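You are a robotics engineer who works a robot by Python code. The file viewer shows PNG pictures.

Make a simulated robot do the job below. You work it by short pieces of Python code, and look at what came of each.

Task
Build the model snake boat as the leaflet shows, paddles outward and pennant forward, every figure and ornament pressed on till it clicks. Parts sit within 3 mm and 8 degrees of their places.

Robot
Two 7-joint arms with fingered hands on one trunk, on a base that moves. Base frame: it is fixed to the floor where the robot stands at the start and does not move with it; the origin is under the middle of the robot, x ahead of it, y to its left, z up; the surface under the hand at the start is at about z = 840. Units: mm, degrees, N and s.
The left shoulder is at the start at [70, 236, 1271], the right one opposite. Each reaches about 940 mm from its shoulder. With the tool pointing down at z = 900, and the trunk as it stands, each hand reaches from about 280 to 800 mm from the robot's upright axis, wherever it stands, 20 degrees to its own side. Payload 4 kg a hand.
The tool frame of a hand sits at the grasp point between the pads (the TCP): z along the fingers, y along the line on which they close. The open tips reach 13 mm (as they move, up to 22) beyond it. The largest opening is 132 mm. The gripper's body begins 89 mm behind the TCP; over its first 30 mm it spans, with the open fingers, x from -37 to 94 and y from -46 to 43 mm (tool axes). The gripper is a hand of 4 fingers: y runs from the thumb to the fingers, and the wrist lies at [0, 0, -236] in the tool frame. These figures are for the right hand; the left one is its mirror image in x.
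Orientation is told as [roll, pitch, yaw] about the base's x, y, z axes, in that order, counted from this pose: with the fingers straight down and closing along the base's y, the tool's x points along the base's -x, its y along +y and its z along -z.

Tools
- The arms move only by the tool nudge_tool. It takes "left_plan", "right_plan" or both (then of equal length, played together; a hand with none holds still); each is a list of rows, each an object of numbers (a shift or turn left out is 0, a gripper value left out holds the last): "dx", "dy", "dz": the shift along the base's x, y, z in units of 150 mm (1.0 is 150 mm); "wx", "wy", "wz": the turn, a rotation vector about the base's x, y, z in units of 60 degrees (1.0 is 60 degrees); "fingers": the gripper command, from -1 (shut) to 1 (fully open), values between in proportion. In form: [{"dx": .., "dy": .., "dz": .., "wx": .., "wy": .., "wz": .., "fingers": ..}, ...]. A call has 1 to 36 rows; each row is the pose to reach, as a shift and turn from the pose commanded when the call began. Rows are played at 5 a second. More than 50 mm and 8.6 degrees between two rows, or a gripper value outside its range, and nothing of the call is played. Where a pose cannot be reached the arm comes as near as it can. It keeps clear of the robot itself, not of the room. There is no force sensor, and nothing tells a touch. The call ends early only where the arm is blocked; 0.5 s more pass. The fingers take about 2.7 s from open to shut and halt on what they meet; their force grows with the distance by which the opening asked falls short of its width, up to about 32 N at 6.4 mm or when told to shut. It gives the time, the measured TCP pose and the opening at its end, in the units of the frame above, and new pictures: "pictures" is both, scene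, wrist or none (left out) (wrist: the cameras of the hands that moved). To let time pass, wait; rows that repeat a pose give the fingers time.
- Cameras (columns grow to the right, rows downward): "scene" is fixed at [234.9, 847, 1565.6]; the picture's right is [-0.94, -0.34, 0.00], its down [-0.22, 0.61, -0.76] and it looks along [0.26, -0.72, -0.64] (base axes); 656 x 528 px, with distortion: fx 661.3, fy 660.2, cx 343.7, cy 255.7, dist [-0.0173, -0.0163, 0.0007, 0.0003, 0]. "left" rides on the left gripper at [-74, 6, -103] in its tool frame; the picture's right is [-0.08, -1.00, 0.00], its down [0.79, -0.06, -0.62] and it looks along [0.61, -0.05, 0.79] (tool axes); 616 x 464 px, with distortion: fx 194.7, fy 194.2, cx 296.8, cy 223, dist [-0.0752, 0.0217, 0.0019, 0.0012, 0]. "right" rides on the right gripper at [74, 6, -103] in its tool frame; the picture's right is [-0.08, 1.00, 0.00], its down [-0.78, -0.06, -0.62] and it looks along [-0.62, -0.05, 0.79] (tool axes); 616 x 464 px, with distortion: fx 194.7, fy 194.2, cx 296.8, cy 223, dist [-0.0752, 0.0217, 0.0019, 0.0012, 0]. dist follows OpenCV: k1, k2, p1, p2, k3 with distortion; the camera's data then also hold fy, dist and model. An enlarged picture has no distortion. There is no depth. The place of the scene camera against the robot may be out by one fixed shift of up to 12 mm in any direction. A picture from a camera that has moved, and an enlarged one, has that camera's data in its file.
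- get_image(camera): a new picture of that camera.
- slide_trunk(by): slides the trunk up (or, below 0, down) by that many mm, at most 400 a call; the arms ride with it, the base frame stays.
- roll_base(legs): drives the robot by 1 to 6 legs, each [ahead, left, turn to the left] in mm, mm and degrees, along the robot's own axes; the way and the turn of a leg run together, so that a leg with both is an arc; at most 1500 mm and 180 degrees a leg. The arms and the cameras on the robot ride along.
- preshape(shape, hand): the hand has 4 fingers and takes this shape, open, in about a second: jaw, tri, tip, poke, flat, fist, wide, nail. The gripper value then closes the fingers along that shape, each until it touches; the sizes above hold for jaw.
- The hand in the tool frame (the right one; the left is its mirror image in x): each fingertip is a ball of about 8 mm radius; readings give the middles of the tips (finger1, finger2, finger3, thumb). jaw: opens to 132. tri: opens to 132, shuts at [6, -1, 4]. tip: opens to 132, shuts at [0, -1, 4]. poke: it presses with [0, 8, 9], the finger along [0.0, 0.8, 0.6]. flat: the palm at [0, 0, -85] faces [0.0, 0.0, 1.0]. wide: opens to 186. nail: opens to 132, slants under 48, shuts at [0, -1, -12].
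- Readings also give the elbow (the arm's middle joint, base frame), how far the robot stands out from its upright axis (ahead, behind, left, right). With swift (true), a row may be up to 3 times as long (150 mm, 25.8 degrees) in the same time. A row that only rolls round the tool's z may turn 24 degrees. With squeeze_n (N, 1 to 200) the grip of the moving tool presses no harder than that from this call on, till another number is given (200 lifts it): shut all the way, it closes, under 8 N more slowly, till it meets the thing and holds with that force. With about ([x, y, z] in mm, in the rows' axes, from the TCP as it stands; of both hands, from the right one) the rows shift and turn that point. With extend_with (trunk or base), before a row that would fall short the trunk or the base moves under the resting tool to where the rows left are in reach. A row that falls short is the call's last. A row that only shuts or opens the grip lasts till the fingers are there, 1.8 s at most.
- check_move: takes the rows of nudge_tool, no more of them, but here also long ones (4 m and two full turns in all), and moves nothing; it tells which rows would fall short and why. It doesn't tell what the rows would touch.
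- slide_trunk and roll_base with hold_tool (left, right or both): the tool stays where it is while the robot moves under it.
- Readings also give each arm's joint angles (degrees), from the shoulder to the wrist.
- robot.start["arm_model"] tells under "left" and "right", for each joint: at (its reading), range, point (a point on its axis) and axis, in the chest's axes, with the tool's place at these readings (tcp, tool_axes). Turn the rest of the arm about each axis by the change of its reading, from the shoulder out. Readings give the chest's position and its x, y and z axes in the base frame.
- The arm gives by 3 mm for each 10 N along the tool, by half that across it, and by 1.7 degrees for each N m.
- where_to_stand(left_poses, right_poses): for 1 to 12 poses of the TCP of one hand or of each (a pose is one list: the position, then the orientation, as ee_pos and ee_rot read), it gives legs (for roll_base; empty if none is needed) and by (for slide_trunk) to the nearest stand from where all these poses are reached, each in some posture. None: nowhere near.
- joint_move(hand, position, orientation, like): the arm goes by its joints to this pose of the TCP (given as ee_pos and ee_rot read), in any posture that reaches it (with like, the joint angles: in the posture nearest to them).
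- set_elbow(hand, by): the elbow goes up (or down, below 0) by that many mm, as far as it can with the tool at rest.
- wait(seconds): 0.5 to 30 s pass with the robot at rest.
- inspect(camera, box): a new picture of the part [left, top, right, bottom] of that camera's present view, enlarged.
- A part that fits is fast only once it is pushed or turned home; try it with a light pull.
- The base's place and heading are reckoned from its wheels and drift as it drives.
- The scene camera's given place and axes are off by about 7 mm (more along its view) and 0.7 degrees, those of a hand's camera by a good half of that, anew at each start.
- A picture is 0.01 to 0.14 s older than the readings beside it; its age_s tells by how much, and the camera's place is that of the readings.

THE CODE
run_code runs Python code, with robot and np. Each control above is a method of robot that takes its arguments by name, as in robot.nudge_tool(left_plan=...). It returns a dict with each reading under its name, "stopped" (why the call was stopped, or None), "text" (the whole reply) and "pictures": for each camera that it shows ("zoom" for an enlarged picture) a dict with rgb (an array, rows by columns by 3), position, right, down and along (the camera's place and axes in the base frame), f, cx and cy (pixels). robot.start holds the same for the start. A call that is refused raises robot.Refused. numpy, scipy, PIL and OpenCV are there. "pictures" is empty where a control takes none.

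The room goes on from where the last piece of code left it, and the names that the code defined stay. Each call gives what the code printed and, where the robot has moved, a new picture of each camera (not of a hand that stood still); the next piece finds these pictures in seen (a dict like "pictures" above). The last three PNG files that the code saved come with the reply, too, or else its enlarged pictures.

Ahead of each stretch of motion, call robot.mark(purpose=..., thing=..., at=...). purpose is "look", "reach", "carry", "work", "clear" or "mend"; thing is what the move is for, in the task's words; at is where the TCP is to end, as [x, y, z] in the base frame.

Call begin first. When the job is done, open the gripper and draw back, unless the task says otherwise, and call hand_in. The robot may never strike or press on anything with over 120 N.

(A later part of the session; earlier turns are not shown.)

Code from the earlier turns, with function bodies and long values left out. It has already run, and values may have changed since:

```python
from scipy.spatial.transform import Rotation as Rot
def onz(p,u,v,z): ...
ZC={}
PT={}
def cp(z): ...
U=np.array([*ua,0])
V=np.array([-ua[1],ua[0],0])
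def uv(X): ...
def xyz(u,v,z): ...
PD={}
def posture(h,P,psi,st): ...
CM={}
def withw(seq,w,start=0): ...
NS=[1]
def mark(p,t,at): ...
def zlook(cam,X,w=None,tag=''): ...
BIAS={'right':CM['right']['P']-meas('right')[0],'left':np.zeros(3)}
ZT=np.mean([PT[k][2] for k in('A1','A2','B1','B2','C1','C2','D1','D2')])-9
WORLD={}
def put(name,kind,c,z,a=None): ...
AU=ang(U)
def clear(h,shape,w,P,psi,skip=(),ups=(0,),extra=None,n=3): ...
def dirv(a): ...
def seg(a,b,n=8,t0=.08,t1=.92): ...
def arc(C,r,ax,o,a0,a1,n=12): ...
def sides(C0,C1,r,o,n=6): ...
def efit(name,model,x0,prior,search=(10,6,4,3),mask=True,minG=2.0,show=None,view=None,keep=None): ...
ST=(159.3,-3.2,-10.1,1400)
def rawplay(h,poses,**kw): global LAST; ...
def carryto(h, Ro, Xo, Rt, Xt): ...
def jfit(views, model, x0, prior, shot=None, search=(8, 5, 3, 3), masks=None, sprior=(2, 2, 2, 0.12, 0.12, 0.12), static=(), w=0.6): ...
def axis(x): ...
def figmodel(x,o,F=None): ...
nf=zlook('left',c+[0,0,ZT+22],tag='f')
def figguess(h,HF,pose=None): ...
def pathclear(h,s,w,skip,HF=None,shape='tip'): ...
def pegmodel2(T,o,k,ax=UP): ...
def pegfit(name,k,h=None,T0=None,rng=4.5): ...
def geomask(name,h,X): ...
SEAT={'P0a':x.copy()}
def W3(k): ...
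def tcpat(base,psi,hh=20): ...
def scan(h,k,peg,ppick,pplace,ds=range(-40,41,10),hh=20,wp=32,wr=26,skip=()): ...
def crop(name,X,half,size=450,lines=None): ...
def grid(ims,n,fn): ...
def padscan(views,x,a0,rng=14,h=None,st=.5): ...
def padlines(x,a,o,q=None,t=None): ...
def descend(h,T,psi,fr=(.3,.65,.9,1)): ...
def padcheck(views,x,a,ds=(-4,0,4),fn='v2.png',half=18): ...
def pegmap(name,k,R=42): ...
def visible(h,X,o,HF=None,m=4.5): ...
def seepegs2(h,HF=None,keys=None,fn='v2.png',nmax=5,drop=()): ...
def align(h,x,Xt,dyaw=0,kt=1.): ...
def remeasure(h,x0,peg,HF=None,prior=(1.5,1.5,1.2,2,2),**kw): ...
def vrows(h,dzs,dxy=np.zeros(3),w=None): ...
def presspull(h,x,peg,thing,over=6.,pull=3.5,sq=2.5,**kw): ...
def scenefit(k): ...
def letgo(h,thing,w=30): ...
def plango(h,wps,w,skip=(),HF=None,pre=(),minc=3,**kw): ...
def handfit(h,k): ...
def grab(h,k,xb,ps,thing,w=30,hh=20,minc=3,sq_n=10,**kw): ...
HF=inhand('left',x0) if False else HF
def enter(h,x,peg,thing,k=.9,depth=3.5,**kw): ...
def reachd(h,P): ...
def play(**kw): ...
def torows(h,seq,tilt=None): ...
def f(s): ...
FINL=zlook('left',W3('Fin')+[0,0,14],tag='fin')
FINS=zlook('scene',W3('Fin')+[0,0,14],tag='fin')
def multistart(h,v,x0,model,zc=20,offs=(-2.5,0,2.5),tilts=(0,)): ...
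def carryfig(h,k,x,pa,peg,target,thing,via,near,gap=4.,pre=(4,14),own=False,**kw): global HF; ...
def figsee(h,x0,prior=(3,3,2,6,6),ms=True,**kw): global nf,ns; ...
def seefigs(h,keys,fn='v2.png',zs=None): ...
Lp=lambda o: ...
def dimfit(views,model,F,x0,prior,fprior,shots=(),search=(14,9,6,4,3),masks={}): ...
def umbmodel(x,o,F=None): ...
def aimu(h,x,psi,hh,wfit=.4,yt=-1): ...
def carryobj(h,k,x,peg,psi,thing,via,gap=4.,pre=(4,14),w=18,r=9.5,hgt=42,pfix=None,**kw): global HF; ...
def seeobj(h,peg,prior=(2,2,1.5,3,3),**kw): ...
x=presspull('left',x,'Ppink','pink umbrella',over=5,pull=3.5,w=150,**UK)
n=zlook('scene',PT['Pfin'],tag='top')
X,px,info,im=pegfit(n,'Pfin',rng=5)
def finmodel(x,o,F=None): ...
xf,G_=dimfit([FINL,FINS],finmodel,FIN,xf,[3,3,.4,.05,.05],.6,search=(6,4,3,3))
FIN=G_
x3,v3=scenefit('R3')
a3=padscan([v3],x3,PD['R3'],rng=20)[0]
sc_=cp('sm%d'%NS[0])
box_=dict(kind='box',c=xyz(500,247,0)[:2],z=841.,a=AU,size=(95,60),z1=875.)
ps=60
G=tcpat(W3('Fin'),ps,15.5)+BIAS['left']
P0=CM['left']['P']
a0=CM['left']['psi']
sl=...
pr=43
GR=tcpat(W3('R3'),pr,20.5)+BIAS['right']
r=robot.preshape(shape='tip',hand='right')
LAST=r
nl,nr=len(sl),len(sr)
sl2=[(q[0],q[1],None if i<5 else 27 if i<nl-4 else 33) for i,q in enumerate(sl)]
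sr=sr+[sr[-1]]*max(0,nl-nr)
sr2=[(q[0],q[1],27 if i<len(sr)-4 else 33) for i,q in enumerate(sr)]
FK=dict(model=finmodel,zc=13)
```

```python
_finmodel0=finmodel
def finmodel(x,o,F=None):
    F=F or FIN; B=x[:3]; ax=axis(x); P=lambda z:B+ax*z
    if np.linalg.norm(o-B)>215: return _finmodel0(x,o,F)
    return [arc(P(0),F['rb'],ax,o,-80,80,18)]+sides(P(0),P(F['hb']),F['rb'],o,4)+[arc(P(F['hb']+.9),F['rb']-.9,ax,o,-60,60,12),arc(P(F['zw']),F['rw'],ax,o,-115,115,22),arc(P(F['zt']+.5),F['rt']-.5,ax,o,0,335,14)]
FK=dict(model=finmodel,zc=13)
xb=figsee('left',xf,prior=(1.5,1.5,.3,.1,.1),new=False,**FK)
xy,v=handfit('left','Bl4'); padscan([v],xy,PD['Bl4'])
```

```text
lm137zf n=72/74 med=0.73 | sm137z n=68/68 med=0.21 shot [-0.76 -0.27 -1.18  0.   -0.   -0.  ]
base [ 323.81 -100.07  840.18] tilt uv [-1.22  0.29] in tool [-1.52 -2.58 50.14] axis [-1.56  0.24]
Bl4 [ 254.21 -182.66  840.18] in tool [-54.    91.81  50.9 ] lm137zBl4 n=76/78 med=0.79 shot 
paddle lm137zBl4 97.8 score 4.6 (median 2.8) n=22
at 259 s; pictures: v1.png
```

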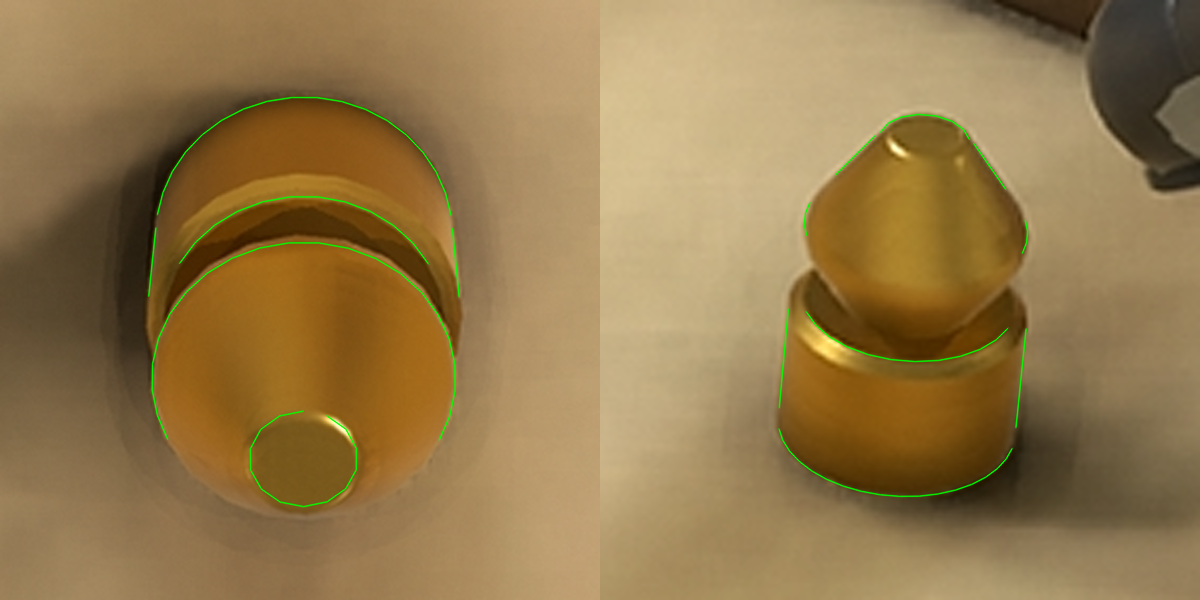

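```python
FINH=dict(rb=FIN['rb'],hb=FIN['hb'],rw=8.35,zw=17.6,rt=2.85,zt=27.)
def finmodel(x,o,F=None):
    B=x[:3]; ax=axis(x); P=lambda z:B+ax*z
    if np.linalg.norm(o-B)>215: return _finmodel0(x,o,FIN)
    F=F or FINH
    return [arc(P(0),FIN['rb'],ax,o,-80,80,18)]+sides(P(0),P(FIN['hb']),FIN['rb'],o,4)+[arc(P(F['hb']+.9),F['rb']-.9,ax,o,-60,60,12),arc(P(F['zw']),F['rw'],ax,o,-115,115,22),arc(P(F['zt']),F['rt'],ax,o,0,335,14)]
FK=dict(model=finmodel,zc=13)
xq,FINH=dimfit([nf],finmodel,FINH,np.r_[xb[:3],0,0],[1,1,.1,.005,.005],.7,search=(7,5,3,3)); print(xq-xb,FINH)
xb=figsee('left',np.r_[xq[:3],0,0],prior=(1.5,1.5,.3,.5,.5),new=False,**FK)
T,a=aimu('left',xb,ps,15.2); sq=descend('left',T,a); assert pathclear('left',sq,33,('Fin',))>3
mark('reach','gold finial',T); play(left=sq,quiet=True); play(left=[(T,a,0)],squeeze_n=8); print(LAST['left_fingertips'])
x=figsee('left',xb,prior=(1.5,1.5,.6,5,5),fn='v2.png',**FK)
```

```text
med 0.25988175351007514 [74]
[ 0.09  0.1  -0.   -0.67 -1.06] {'rb': 8.84, 'hb': 10.72, 'rw': 8.37, 'zw': 17.09, 'rt': 2.91, 'zt': 26.78}
lm137zf n=74/74 med=0.26 | sm137z n=68/68 med=0.22 shot [-0.7  -0.1  -1.18 -0.   -0.   -0.  ]
base [ 323.54 -100.05  840.15] tilt uv [-0.06  0.13] in tool [-1.62 -2.59 50.17] axis [-0.39  0.18]
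in tool [-1.72 -2.54 34.97] -> [-1.44 -2.57 35.51]
clearance [(16.5, 'Bl4'), (12.9, 'Bl4'), (12.7, 'Bl4'), (12.6, 'Bl4')]
left t 262.4 rows 1 stopped None pos [ 412.9 -169.4  861. ] meas-cmd [ 0.78 -0.4   1.01] rot [0.1, -0.3, 60.2] w 12.9 q [74, -15, -118, 93, -67, -16, -2]
[[-23.5, 89.4, -2.1], [-0.6, 15.1, 5.3], [23.3, 91.9, -3.7], [-0.8, -14.1, 2.8]]
lm139zf n=53/74 med=0.45 | sm139z n=42/68 med=0.29 shot [-0.56 -0.59 -1.18  0.   -0.   -0.  ]
base [323.88 -99.43 840.43] tilt uv [-0.84 -1.67] in tool [ 0.64 -0.22 19.38] axis [-0.81  1.9 ]
at 262 s; pictures: scene, left, v1.png, v2.png
```

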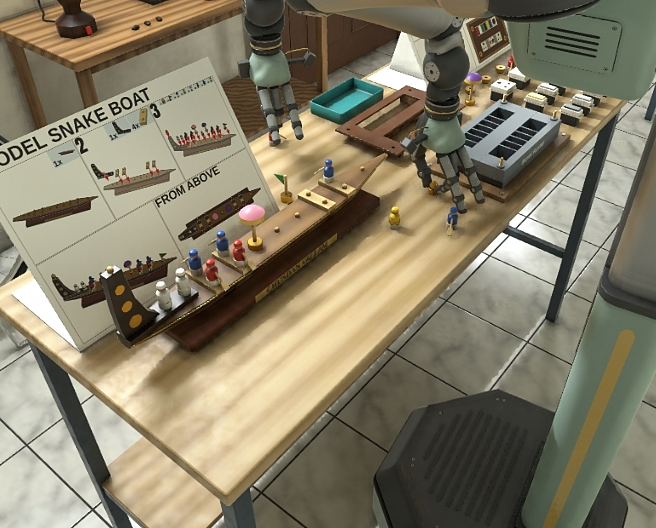

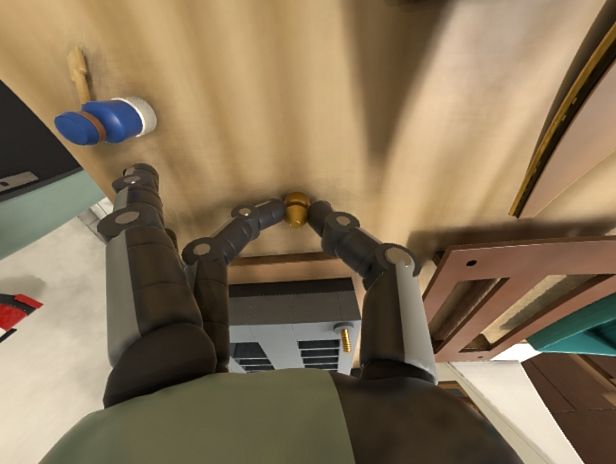

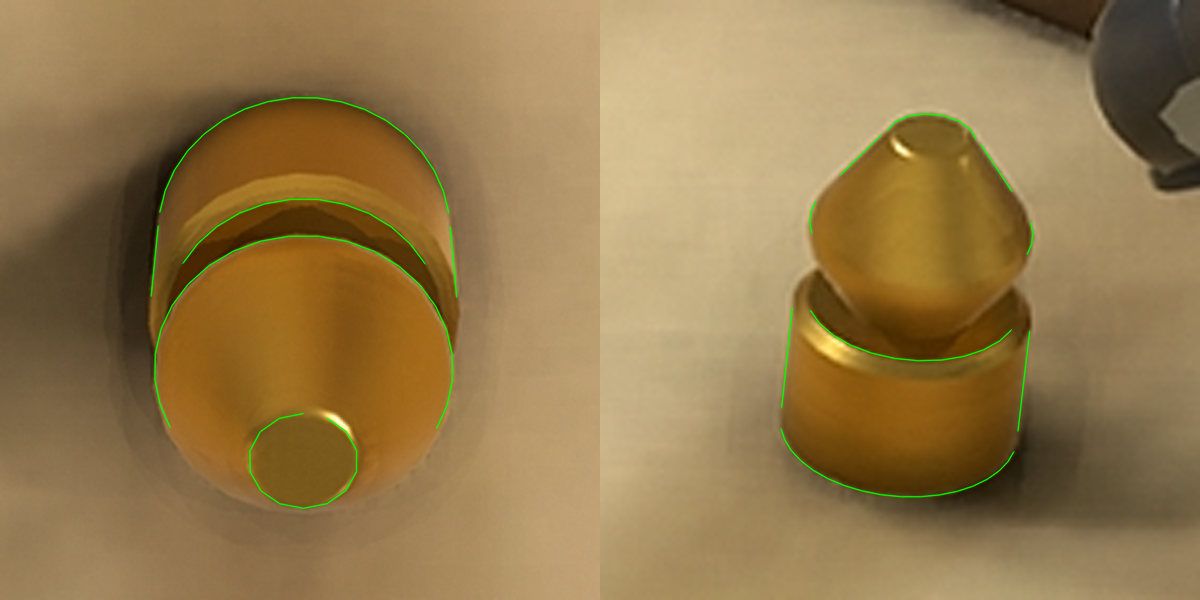

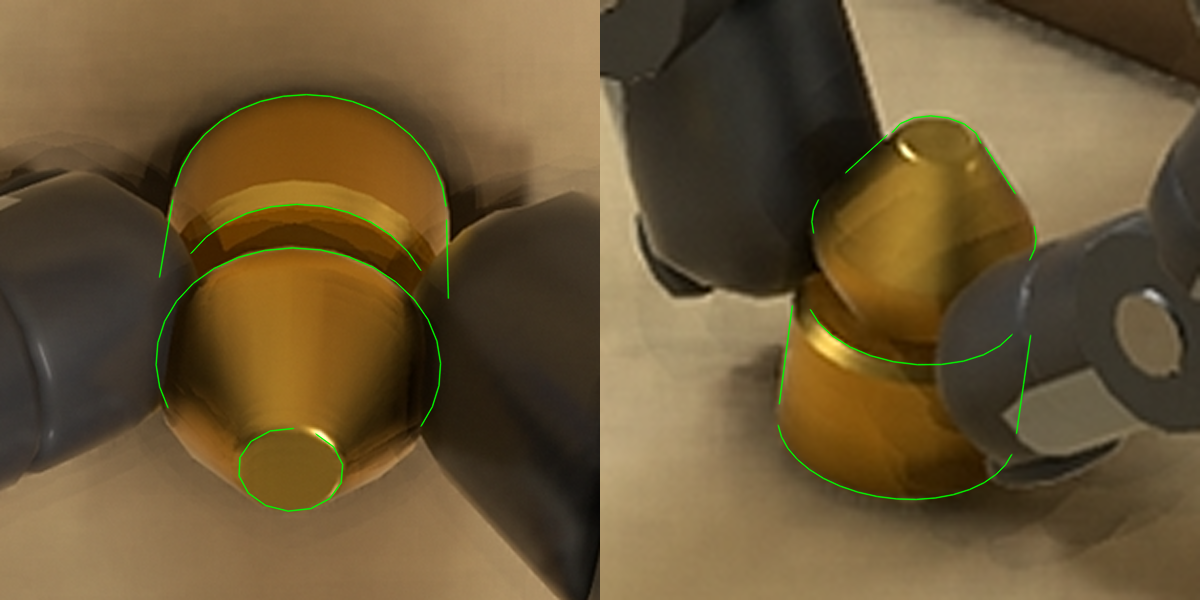

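```python
carryobj('left','Fin',x,'Pfin',-12,'gold finial',lambda P0,a0,H,ps:[(P0+[0,0,65],a0),(xyz(215,-55,985),a0-18),(xyz(0,-10,1050),15),(H+[0,0,14]+U*55,ps)],w=14,r=9,hgt=27,gap=23,pfix=(0,-.5,19.5))
nf=zlook('left',PT['Pfin']+[0,0,22],tag='f'); ns=zlook('scene',PT['Pfin']+[0,0,22]); g=figguess('left',HF)
grid([crop(v,PT['Pfin']+[0,0,20],36,650,lines=lambda o:finmodel(g,o)+pegmodel2(PT['Pfin'],o,'Pfin')) for v in(nf,ns)],2,'v1.png')
```

```text
21 rows
clearance [(12.7, 'Bl4'), (13.2, 'Bl4'), (17.2, 'Bl4'), (34.2, 'Bl4'), (56.6, 'Bl4'), (62.5, 'hull2'), (70.1, 'hull2'), (58.4, 'Bl1'), (56.4, 'Bl1'), (72.9, 'Bl1'), (68.3, 'pink'), (65.3, 'pink'), (61.7, 'pink'), (67.0, 'pink'), (74.5, 'pink'), (61.3, 'stern'), (43.0, 'stern'), (41.3, 'stern'), (35.7, 'stern'), (25.2, 'stern'), (21.9, 'stern')]
left t 267.2 rows 21 stopped None pos [ 706.5  383.9 1066.8] meas-cmd [ 0.94  1.7  -1.14] rot [0.0, 0.1, -11.8] w 12.8 q [119, 70, -130, 98, -76, 8, -156]
at 267 s; pictures: scene, left, v1.png
```

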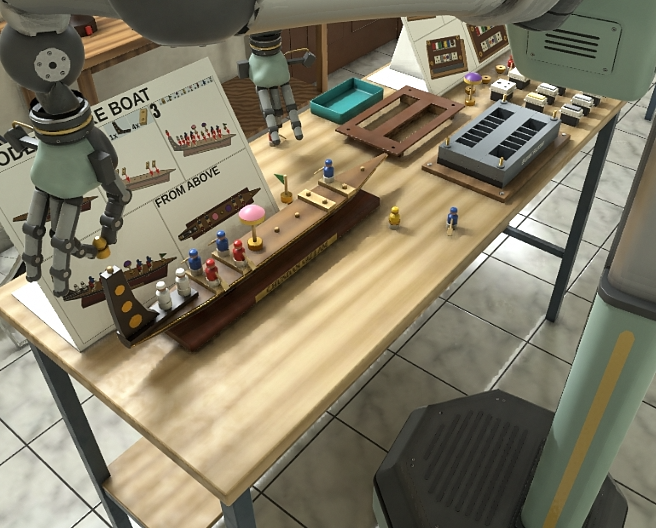

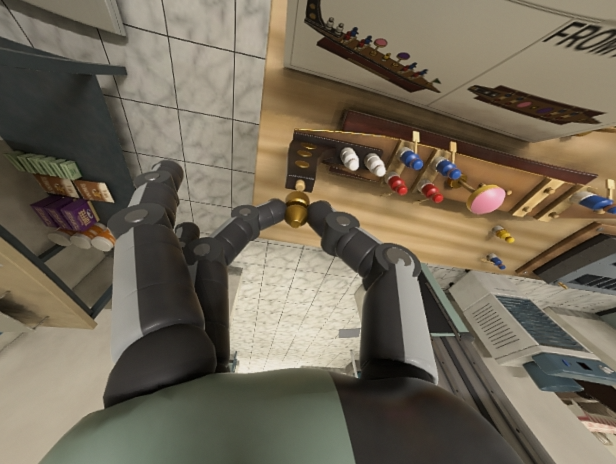

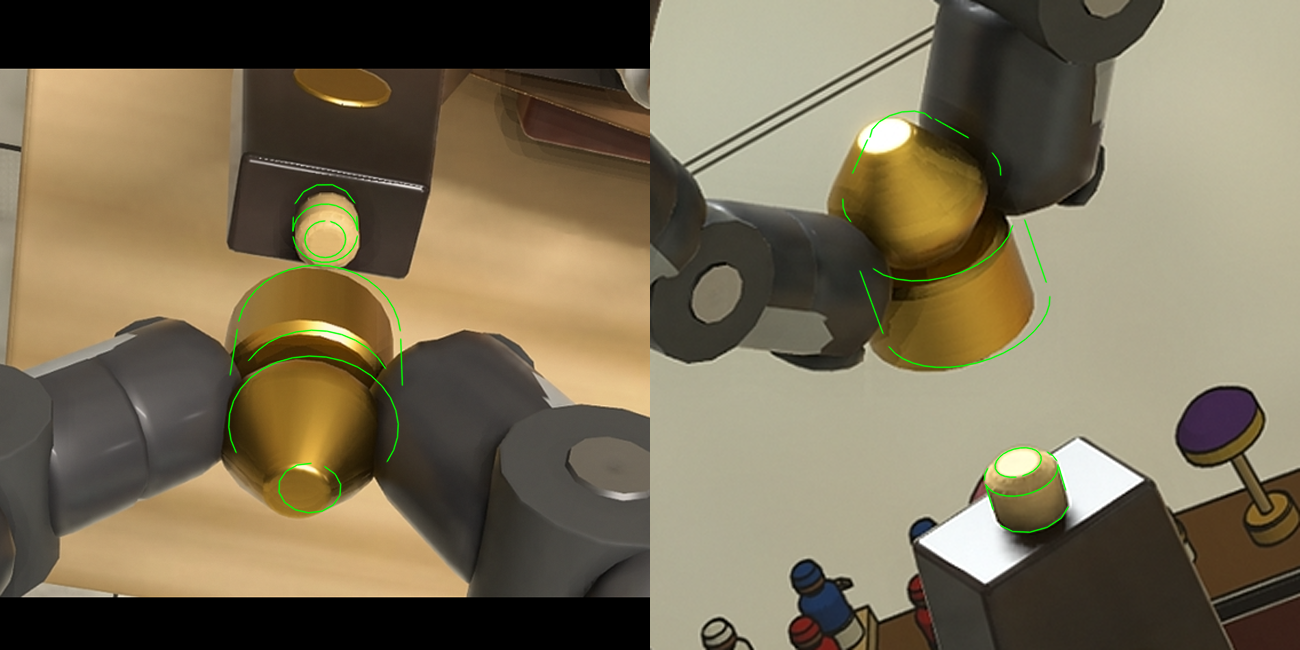

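```python
seepegs2('left',HF,keys=['Pfin'])
x=seeobj('left','Pfin',prior=(2,2,2,4,4),search=(14,9,5,3,3),**FK)
```

```text
joint shift [ 0.7  0.3 -0.5]
localize lm140 [ 0.78  0.17 -0.4   0.   -0.02 -0.  ] res {'Pfin': [-0.0, -0.1]}
lm140zf n=52/74 med=0.52 | sm140z n=49/68 med=0.29 | pegs [0.9 0.2] shot [ 0.88  0.5  -0.4  -0.05 -0.02 -0.  ]
base [-297.11    0.19 1047.48] tilt uv [-2.54 -0.15] in tool [ 0.31  0.56 18.89] axis [-0.09  2.5 ]
off peg uv [-2.38  0.47 22.78]
at 267 s; pictures: v2.png, v1.png
```

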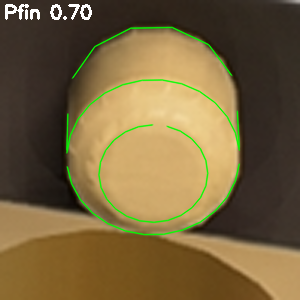

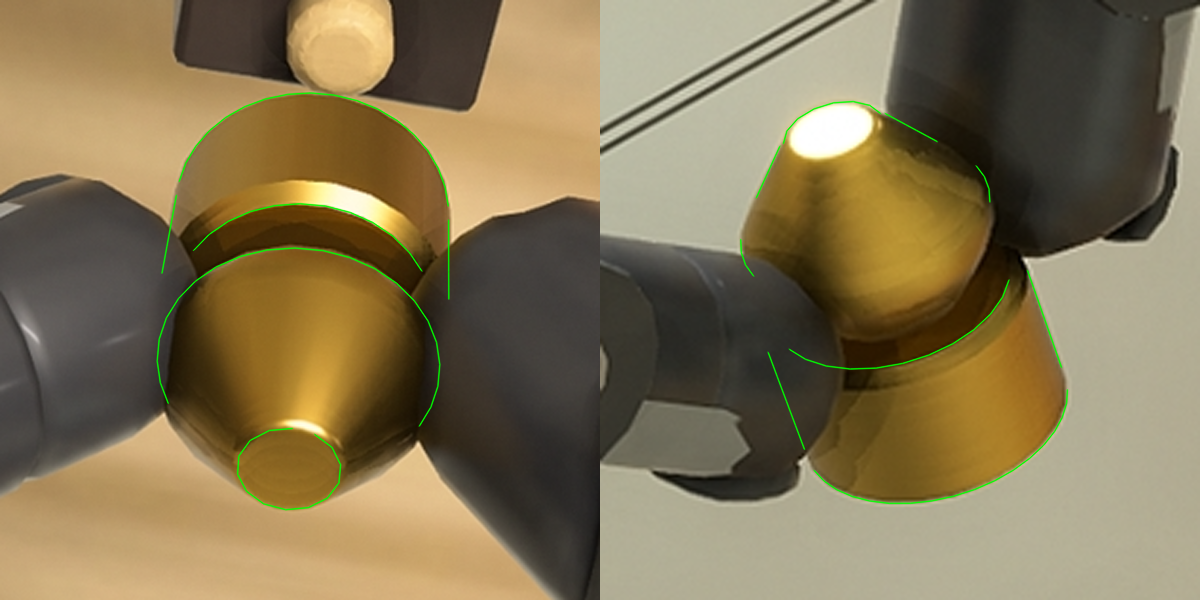

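```python
zt_=PT['Pfin'][2]-7.2
def rect(y,o,full_=True):
    c=PT['Pfin']*[1,1,0]+[0,0,zt_]; e=dirv(AU+y[4]); f=np.cross([0,0,1],e); C=lambda a,b:c+e*a+f*b
    A_,B_c,Cc,D_=C(y[0],y[3]),C(y[1],y[3]),C(y[1],y[2]),C(y[0],y[2])
    return [seg(A_,B_c,14),seg(B_c,Cc,8),seg(D_,A_,8)]+([seg(Cc,D_,12)] if full_ else [])
yr,info=efit(nf,lambda y,o:rect(y,o),np.array([-12.5,12.5,-8,8,0.]),np.array([2,2,2,2,1.]),search=(14,8,4,3),mask=False); print(yr,info,uv(rect(yr,None)[0][0]))
im0=crop(nf,PT['Pfin'],22,500,lines=rect(yr,None)); im1=crop(ns,PT['Pfin'],22,500,lines=rect(yr,None))
P_=CM['left']['P'].copy(); R_=CM['left']['R'].copy()
ax=axis(x); dR=Rot.from_rotvec(np.cross(ax,[0,0,1.])).as_matrix(); T,Rc=carryto('left',np.eye(3),x[:3],dR,PT['Pfin']+[0,0,3.])
mark('carry','gold finial',T+[0,0,-10])
rawplay('left',[(np.r_[P_[:2]+(T-P_)[:2]*f,P_[2]+(T-P_)[2]*g_],Rot.from_rotvec(Rot.from_matrix(Rc@R_.T).as_rotvec()*f).as_matrix()@R_) for f,g_ in((.6,.35),(1,.72),(1,.92),(1,1))])
x0=np.r_[PT['Pfin']+[0,0,3.],0,0]
x=figsee('left',x0,prior=(1,1,1,2,2),**FK); print(uv(PT['Pfin']))
grid([im0,im1,crop(nf,PT['Pfin'],22,500,lines=lambda o:rect(yr,None)+finmodel(x,o))],3,'v2.png')
```

```text
[-12.26  11.71  -6.61   6.03   1.04] n=41/42 med=0.18 inl=0.95 [-305.17    5.56 1017.5 ]
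left t 269.0 stopped None pos [704.0, 378.6, 1049.0] meas-cmd [-0.13 -0.69  0.88] rot [2.4, -0.4, -12.1] w 12.8
lm141zf n=52/74 med=0.49 | sm141z n=55/68 med=0.39 shot [ 2.12  0.18 -0.81 -0.03 -0.04 -0.  ]
base [-292.82   -0.2  1028.47] tilt uv [-0.11 -0.27] in tool [ 1.36  1.22 19.72] axis [-0.19  2.52]
[-294.72   -0.28 1024.7 ]
at 269 s; pictures: scene, left, v1.png, v2.png
```

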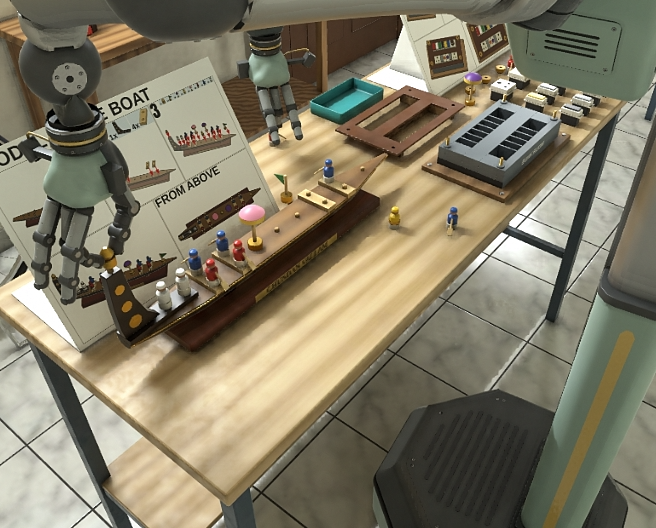

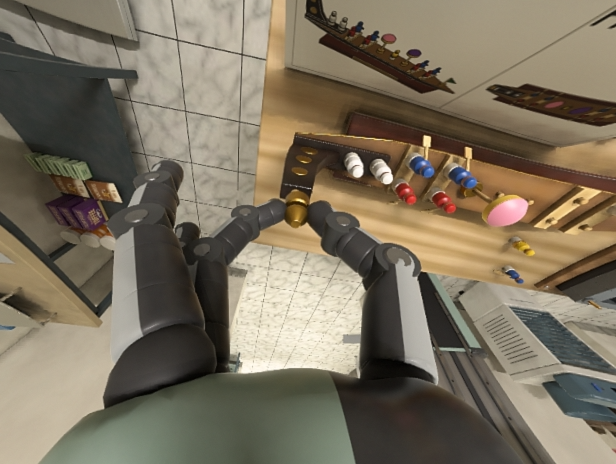

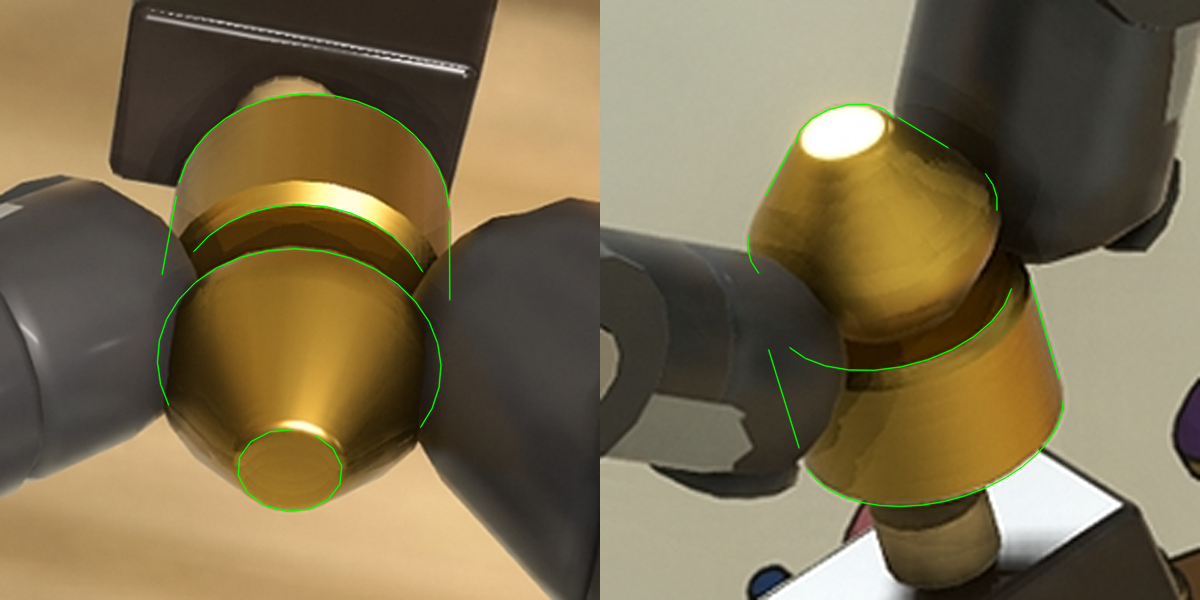

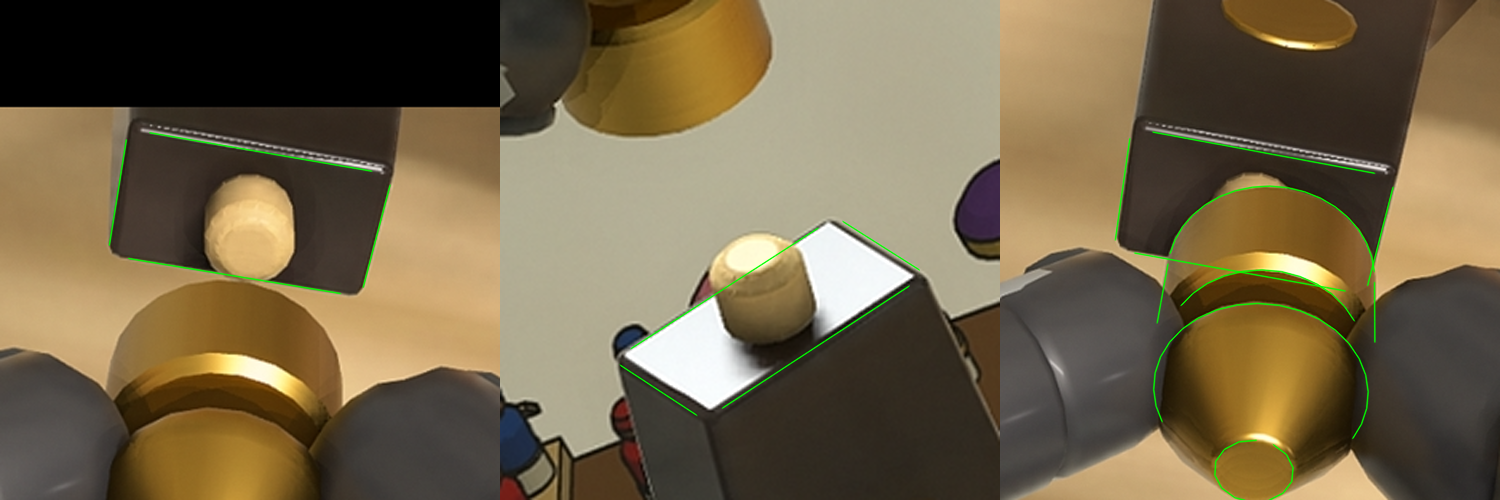

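```python
def finsee(x0):
    global x
    x=figsee('left',x0,prior=(1,1,1,2,2),**FK); Lr=rect(yr,None)[:3]; Lr=[Lr[0],Lr[1][:4],Lr[2]]
    x,info=jfit([nf,ns],finmodel,x,np.array([1,1,1,2,2.]),shot=ZC[nf][1],search=(4,3,3),masks={v:geomask(v,'left',x[:3]+[0,0,13]) for v in(nf,ns)},static=[(nf,Lr)]); print(info)
    print('off peg',(x[:3]-PT['Pfin'])@U,(x[:3]-PT['Pfin'])@V,x[2]-PT['Pfin'][2],x[3:]); grid([crop(v,PT['Pfin']+[0,0,8],24,600,lines=lambda o:Lr+finmodel(x,o)) for v in(nf,ns)],2,'v1.png'); return x
x=finsee(x)
d=(PT['Pfin']-x[:3])*[.95,.95,0]+[0,0,PT['Pfin'][2]+2.2-x[2]]
rawplay('left',[(CM['left']['P']+d*f,CM['left']['R']) for f in(.8,1)])
x=finsee(x+np.r_[d,0,0])
```

```text
lm141zf n=52/74 med=0.55 | sm141z n=52/68 med=0.34 shot [ 2.17  0.05 -0.85 -0.03 -0.04 -0.  ]
base [-292.68   -0.09 1028.42] tilt uv [-0.24 -0.32] in tool [ 1.36  1.2  19.73] axis [-0.16  2.66]
lm141zf n=52/74 med=0.54 | sm141z n=52/68 med=0.36 | lm141zf n=26/26 med=0.40 shot [ 2.11  0.19 -0.43 -0.   -0.06 -0.03]
off peg 1.8931009581979632 -0.018048151818387398 3.9096660148243245 [-0.33  0.36]
left t 269.5 stopped None pos [706.5, 382.2, 1047.5] meas-cmd [1.78 1.21 1.09] rot [2.3, -0.3, -12.0] w 12.8
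lm142zf n=51/74 med=0.49 | sm142z n=55/68 med=0.39 shot [ 0.92 -0.69 -0.73 -0.03 -0.04  0.  ]
base [-294.51    0.57 1027.4 ] tilt uv [-0.22 -0.26] in tool [ 1.06 -0.07 19.32] axis [-0.11  2.53]
lm142zf n=50/74 med=0.54 | sm142z n=44/68 med=0.45 | lm142zf n=25/26 med=0.88 shot [ 1.05 -0.56  0.06  0.06 -0.08 -0.02]
off peg -0.04743126328000932 0.6489417822383338 2.8841216309979245 [-0.38  0.11]
at 270 s; pictures: scene, v1.png
```

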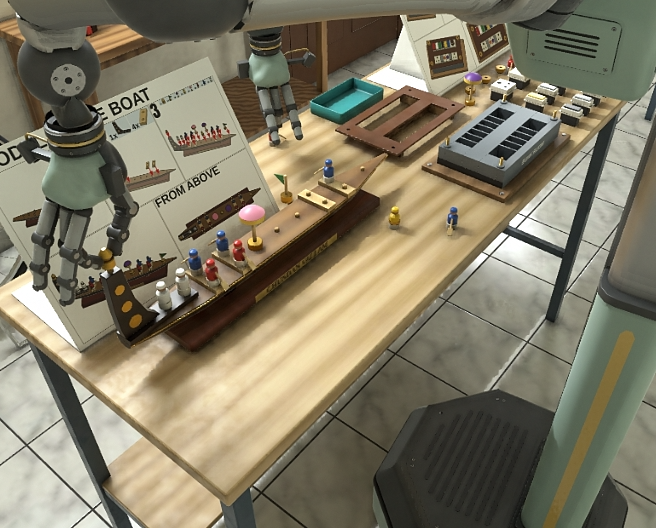

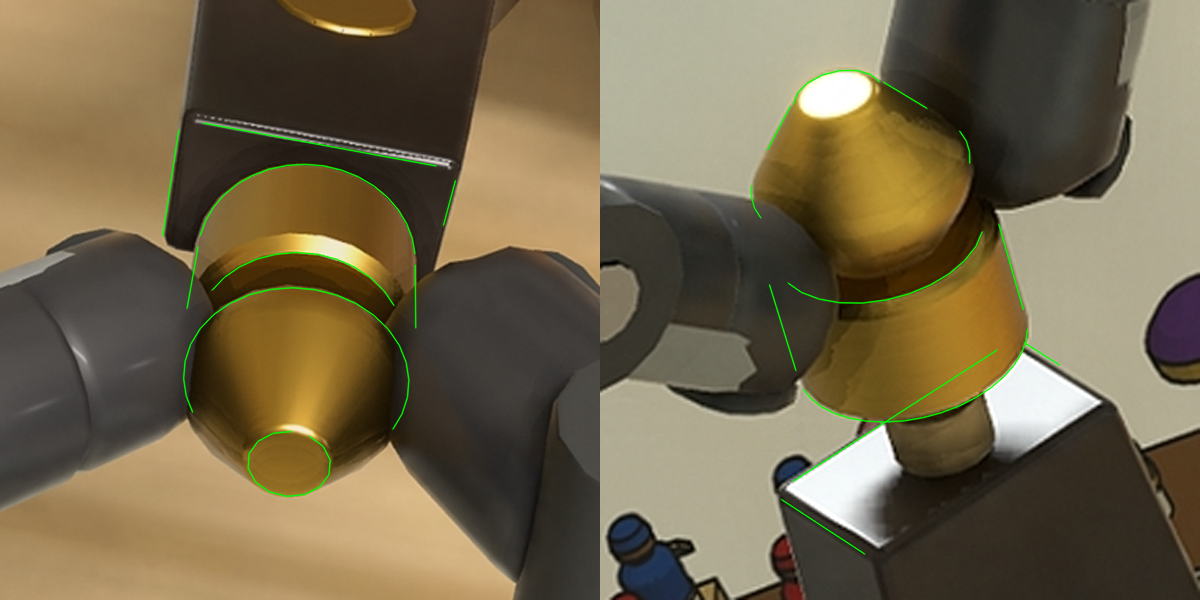

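```python
x=enter('left',x,'Pfin','gold finial',k=.9,**FK); print(LAST['left_fingertips'])
if PT['Pfin'][2]-x[2]>1.8:
    g=x[2]-(PT['Pfin'][2]-7); mark('work','gold finial',CM['left']['P']+[0,0,-g-4.5])
    rawplay('left',vrows('left',[-g*.7,-g-1.5,-g-3.3,-g-4.5]))
    x1=figsee('left',np.r_[x[:2],PT['Pfin'][2]-7,x[3:]],prior=(1,1,2,2,2),fn='v3.png',**FK); print('pressed depth',PT['Pfin'][2]-x1[2],LAST['left_fingertips'])
    grid([crop(ns,PT['Pfin'],24,600,lines=rect(yr,None))],1,'v2.png')
```

```text
left t 270.4 stopped None pos [704.6, 381.9, 1040.1] meas-cmd [0.44 0.76 0.07] rot [2.3, -0.3, -12.0] w 13.3
lm143zf n=54/74 med=0.65 | sm143z n=52/68 med=0.22 shot [ 0.87 -0.87  0.28 -0.03 -0.02  0.  ]
base [-294.71   -0.09 1020.91] tilt uv [ 0.38 -0.36] in tool [-0.16  1.09 19.5 ] axis [0.08 1.94]
depth 3.8
[[-22.8, 78.1, 4.0], [-0.6, 15.1, 5.3], [23.1, 78.3, 4.1], [-0.8, -14.1, 2.8]]
left t 271.4 stopped None pos [706.1, 381.5, 1036.7] meas-cmd [1.94 0.36 4.38] rot [2.4, -0.5, -12.0] w 14.1
lm144zf n=49/74 med=0.44 | sm144z n=52/68 med=0.32 shot [ 1.2   0.24 -0.27 -0.02 -0.03 -0.  ]
base [-294.65    0.45 1017.34] tilt uv [0.02 0.29] in tool [ 1.05 -0.14 19.04] axis [-0.82  2.33]
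pressed depth 7.355345095639564 [[-22.8, 78.1, 4.0], [0.1, 14.9, 4.3], [23.1, 78.3, 4.1], [-0.8, -14.1, 2.8]]
at 271 s; pictures: scene, left, v1.png, v3.png, v2.png
```

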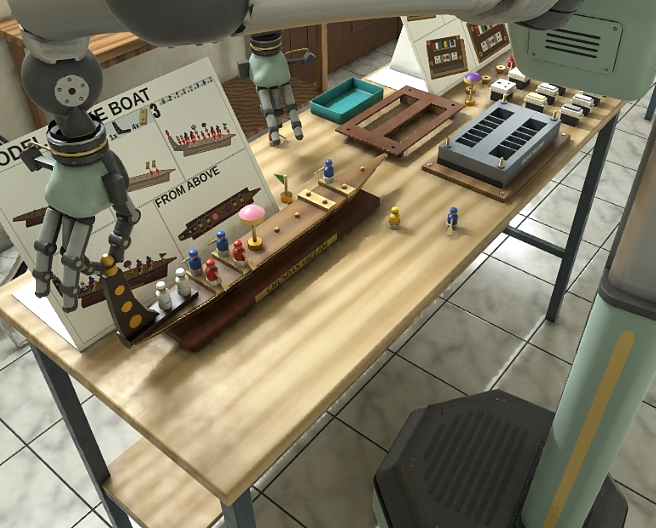

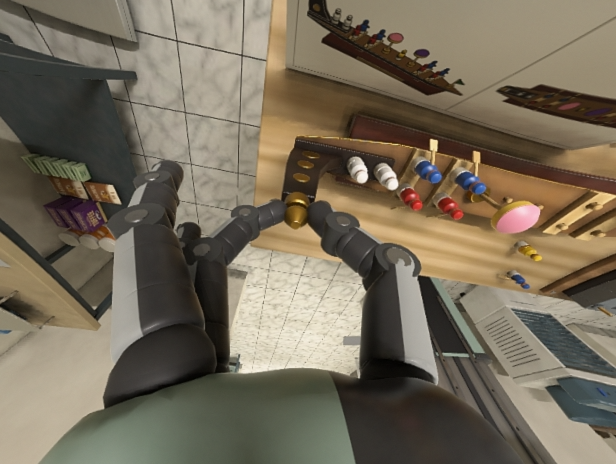

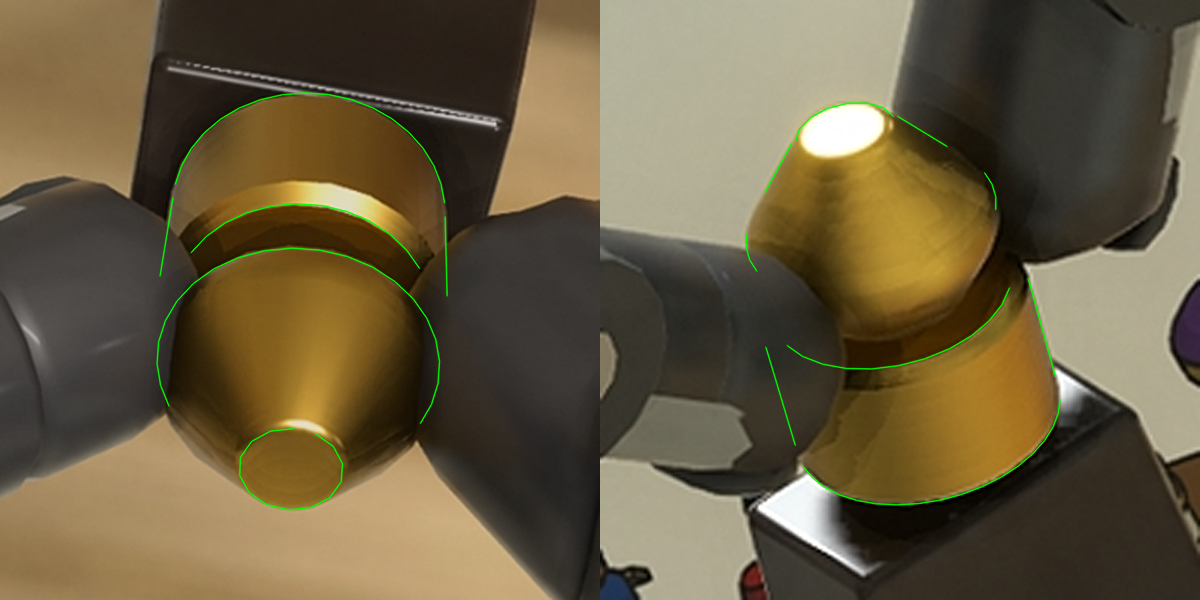

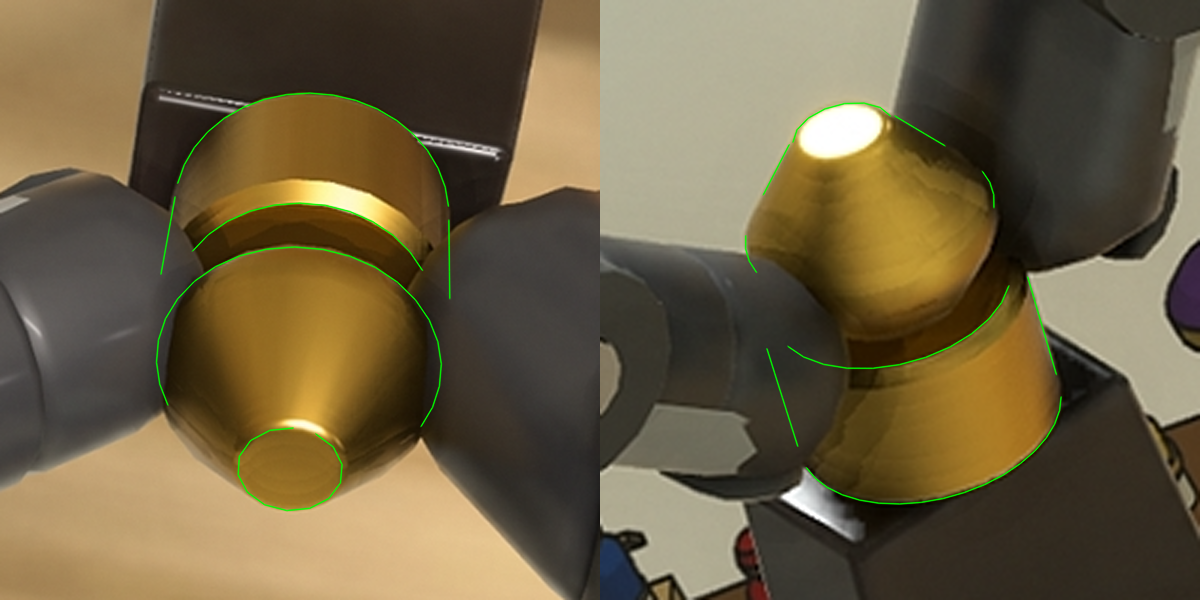

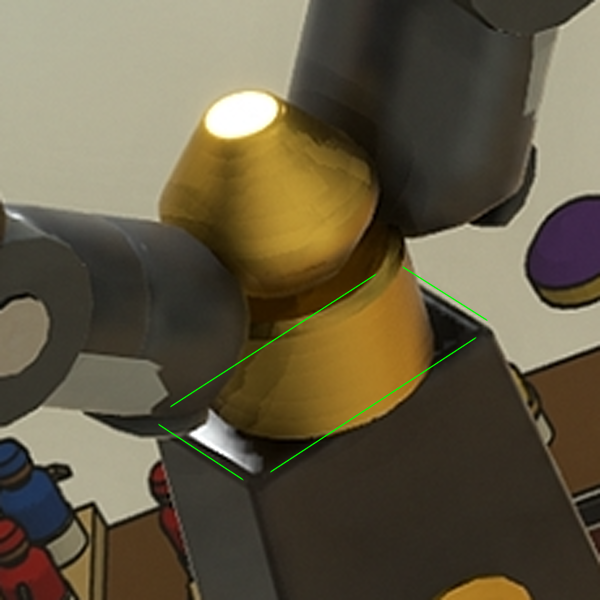

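```python
mark('work','gold finial',CM['left']['P']+[0,0,6.8])
rawplay('left',vrows('left',[2.2,4.2,5.8,6.8]),squeeze_n=2)
x=figsee('left',x1,prior=(1,1,3,2,2),**FK); print('rise',x[2]-x1[2],LAST['left_fingertips'])
grid([crop(v,PT['Pfin'],24,600,lines=rect(yr,None)) for v in(ns,'sm144z')],2,'v2.png')
```

```text
left t 272.7 stopped None pos [705.1, 381.6, 1038.8] meas-cmd [ 0.94  0.46 -0.32] rot [2.3, -0.2, -11.9] w 12.8
lm145zf n=56/74 med=0.51 | sm145z n=49/68 med=0.34 shot [ 1.72 -0.04 -0.94 -0.01 -0.05 -0.  ]
base [-294.08    0.19 1017.77] tilt uv [0.49 0.06] in tool [ 0.88 -0.45 20.02] axis [-0.25  1.8 ]
rise 0.4217059375214376 [[-22.8, 91.1, -3.7], [-0.3, 15.5, 4.5], [22.8, 92.1, -4.7], [0.0, -15.0, 3.8]]
at 273 s; pictures: scene, v1.png, v2.png
```

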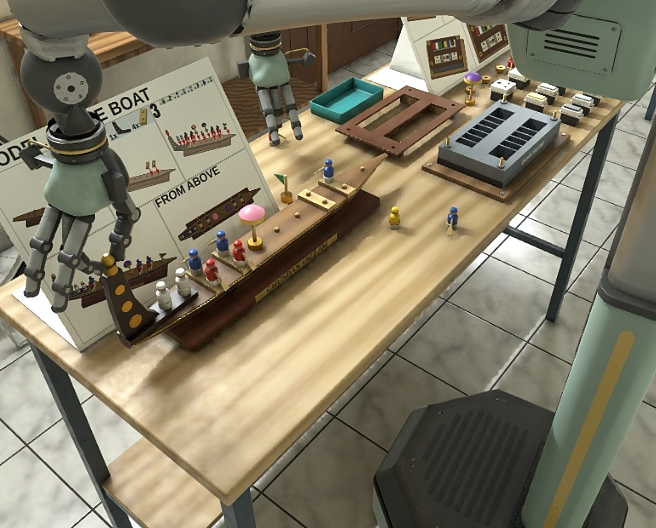

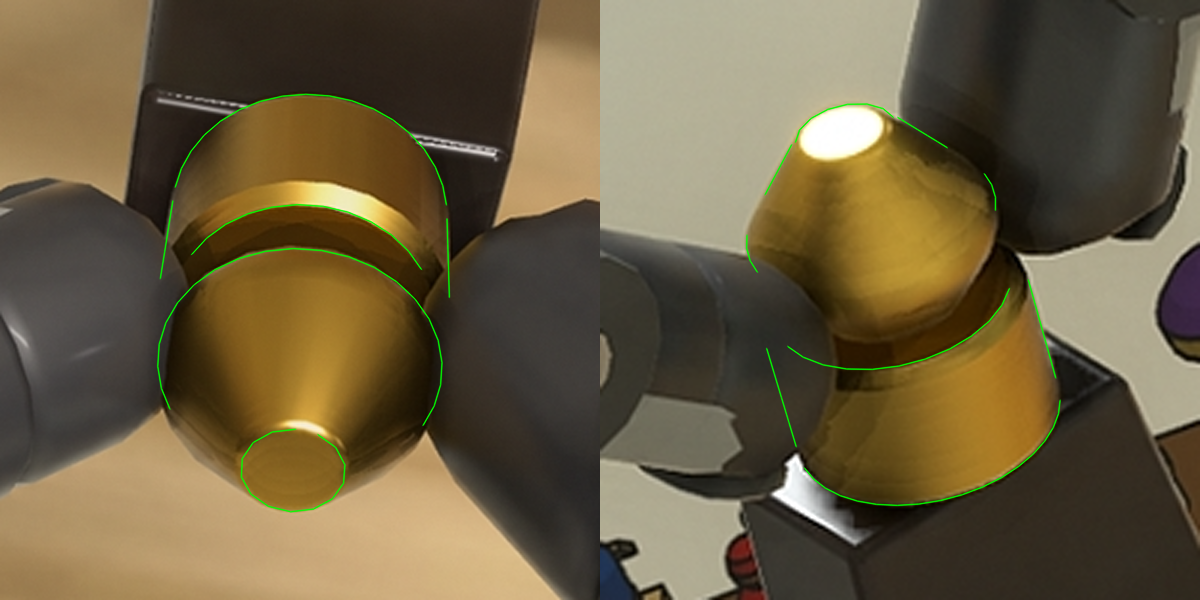

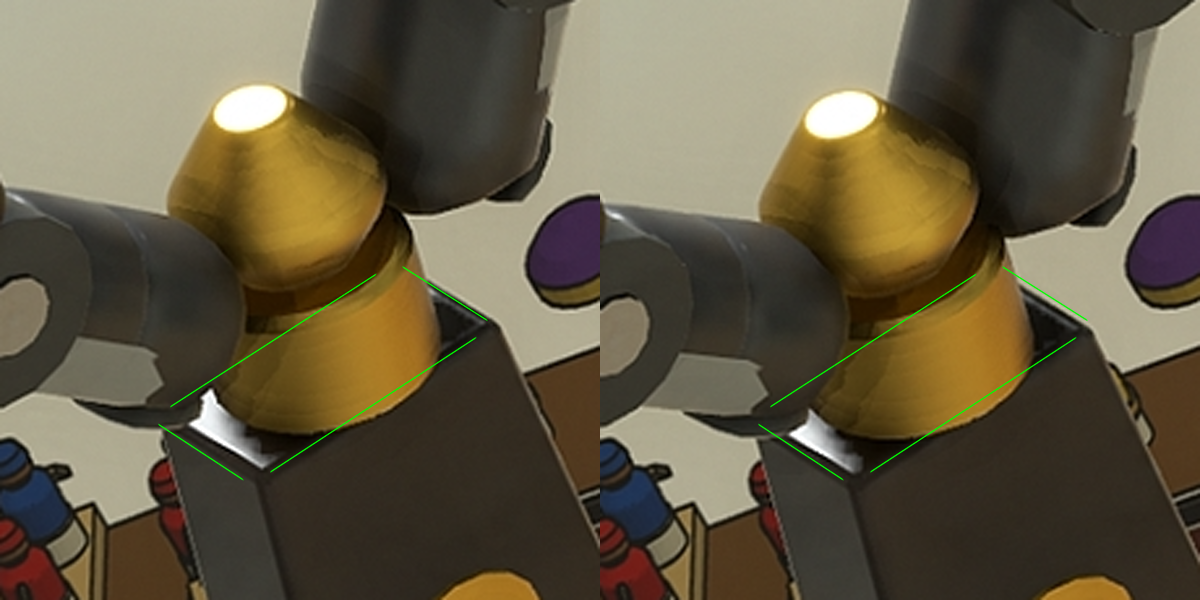

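```python
SEAT['Pfin']=x.copy(); put('Fin','fin',PT['Pfin'],1017.5)
P0=CM['left']['P'].copy(); a0=CM['left']['psi']
sq=plango('left',[(P0+[0,0,42],a0),(P0+[0,0,68]-U*55-V*15,a0+15)],34,skip=('Fin',),rad=25)
print(robot.check_move(left_plan=torows('left',sq,[0,0,0])[0])['text'])
letgo('left','gold finial',34); mark('clear','gold finial',sq[-1][0]); play(left=withw(sq,70,2),tilt=[0,0,0])
xb=figsee('right',np.r_[W3('R3'),0,0],prior=(2.5,2.5,.6,.1,.1)); padscan([nf],xb,PD['R3'],rng=25)
```

```text
5 rows
clearance [(17.6, 'stern'), (43.2, 'stern'), (56.9, 'stern'), (64.6, 'stern'), (69.6, 'stern')]
every row is in reach
left fingertips at the last pose, as now bent (base frame): [[727.0, 531.0, 1111.0], [708.0, 453.0, 1102.0], [681.0, 529.0, 1111.0], [710.0, 423.0, 1103.0]]
left t 274.6 stopped None pos [705.5, 380.8, 1040.9] meas-cmd [ 1.34 -0.34  0.78] rot [2.3, -0.5, -12.0] w 31.4
left t 276.1 rows 5 stopped None pos [ 707.8  438.5 1107.2] meas-cmd [0.06 0.47 0.08] rot [-0.1, 0.1, 3.4] w 68.9 q [126, 73, -131, 92, -83, 10, -151]
rm147zf n=77/78 med=0.71 | sm147z n=26/78 med=0.42 shot [-0.18  3.09  0.59  0.03 -0.01  0.01]
base [262.79 255.75 840.91] tilt uv [-0.64  0.5 ] in tool [ 3.04 -5.02 61.59] axis [-0.92 -0.01]
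paddle rm147zf -119.5 score 4.2 (median 2.6) n=30
at 276 s; pictures: scene, left, v1.png
```

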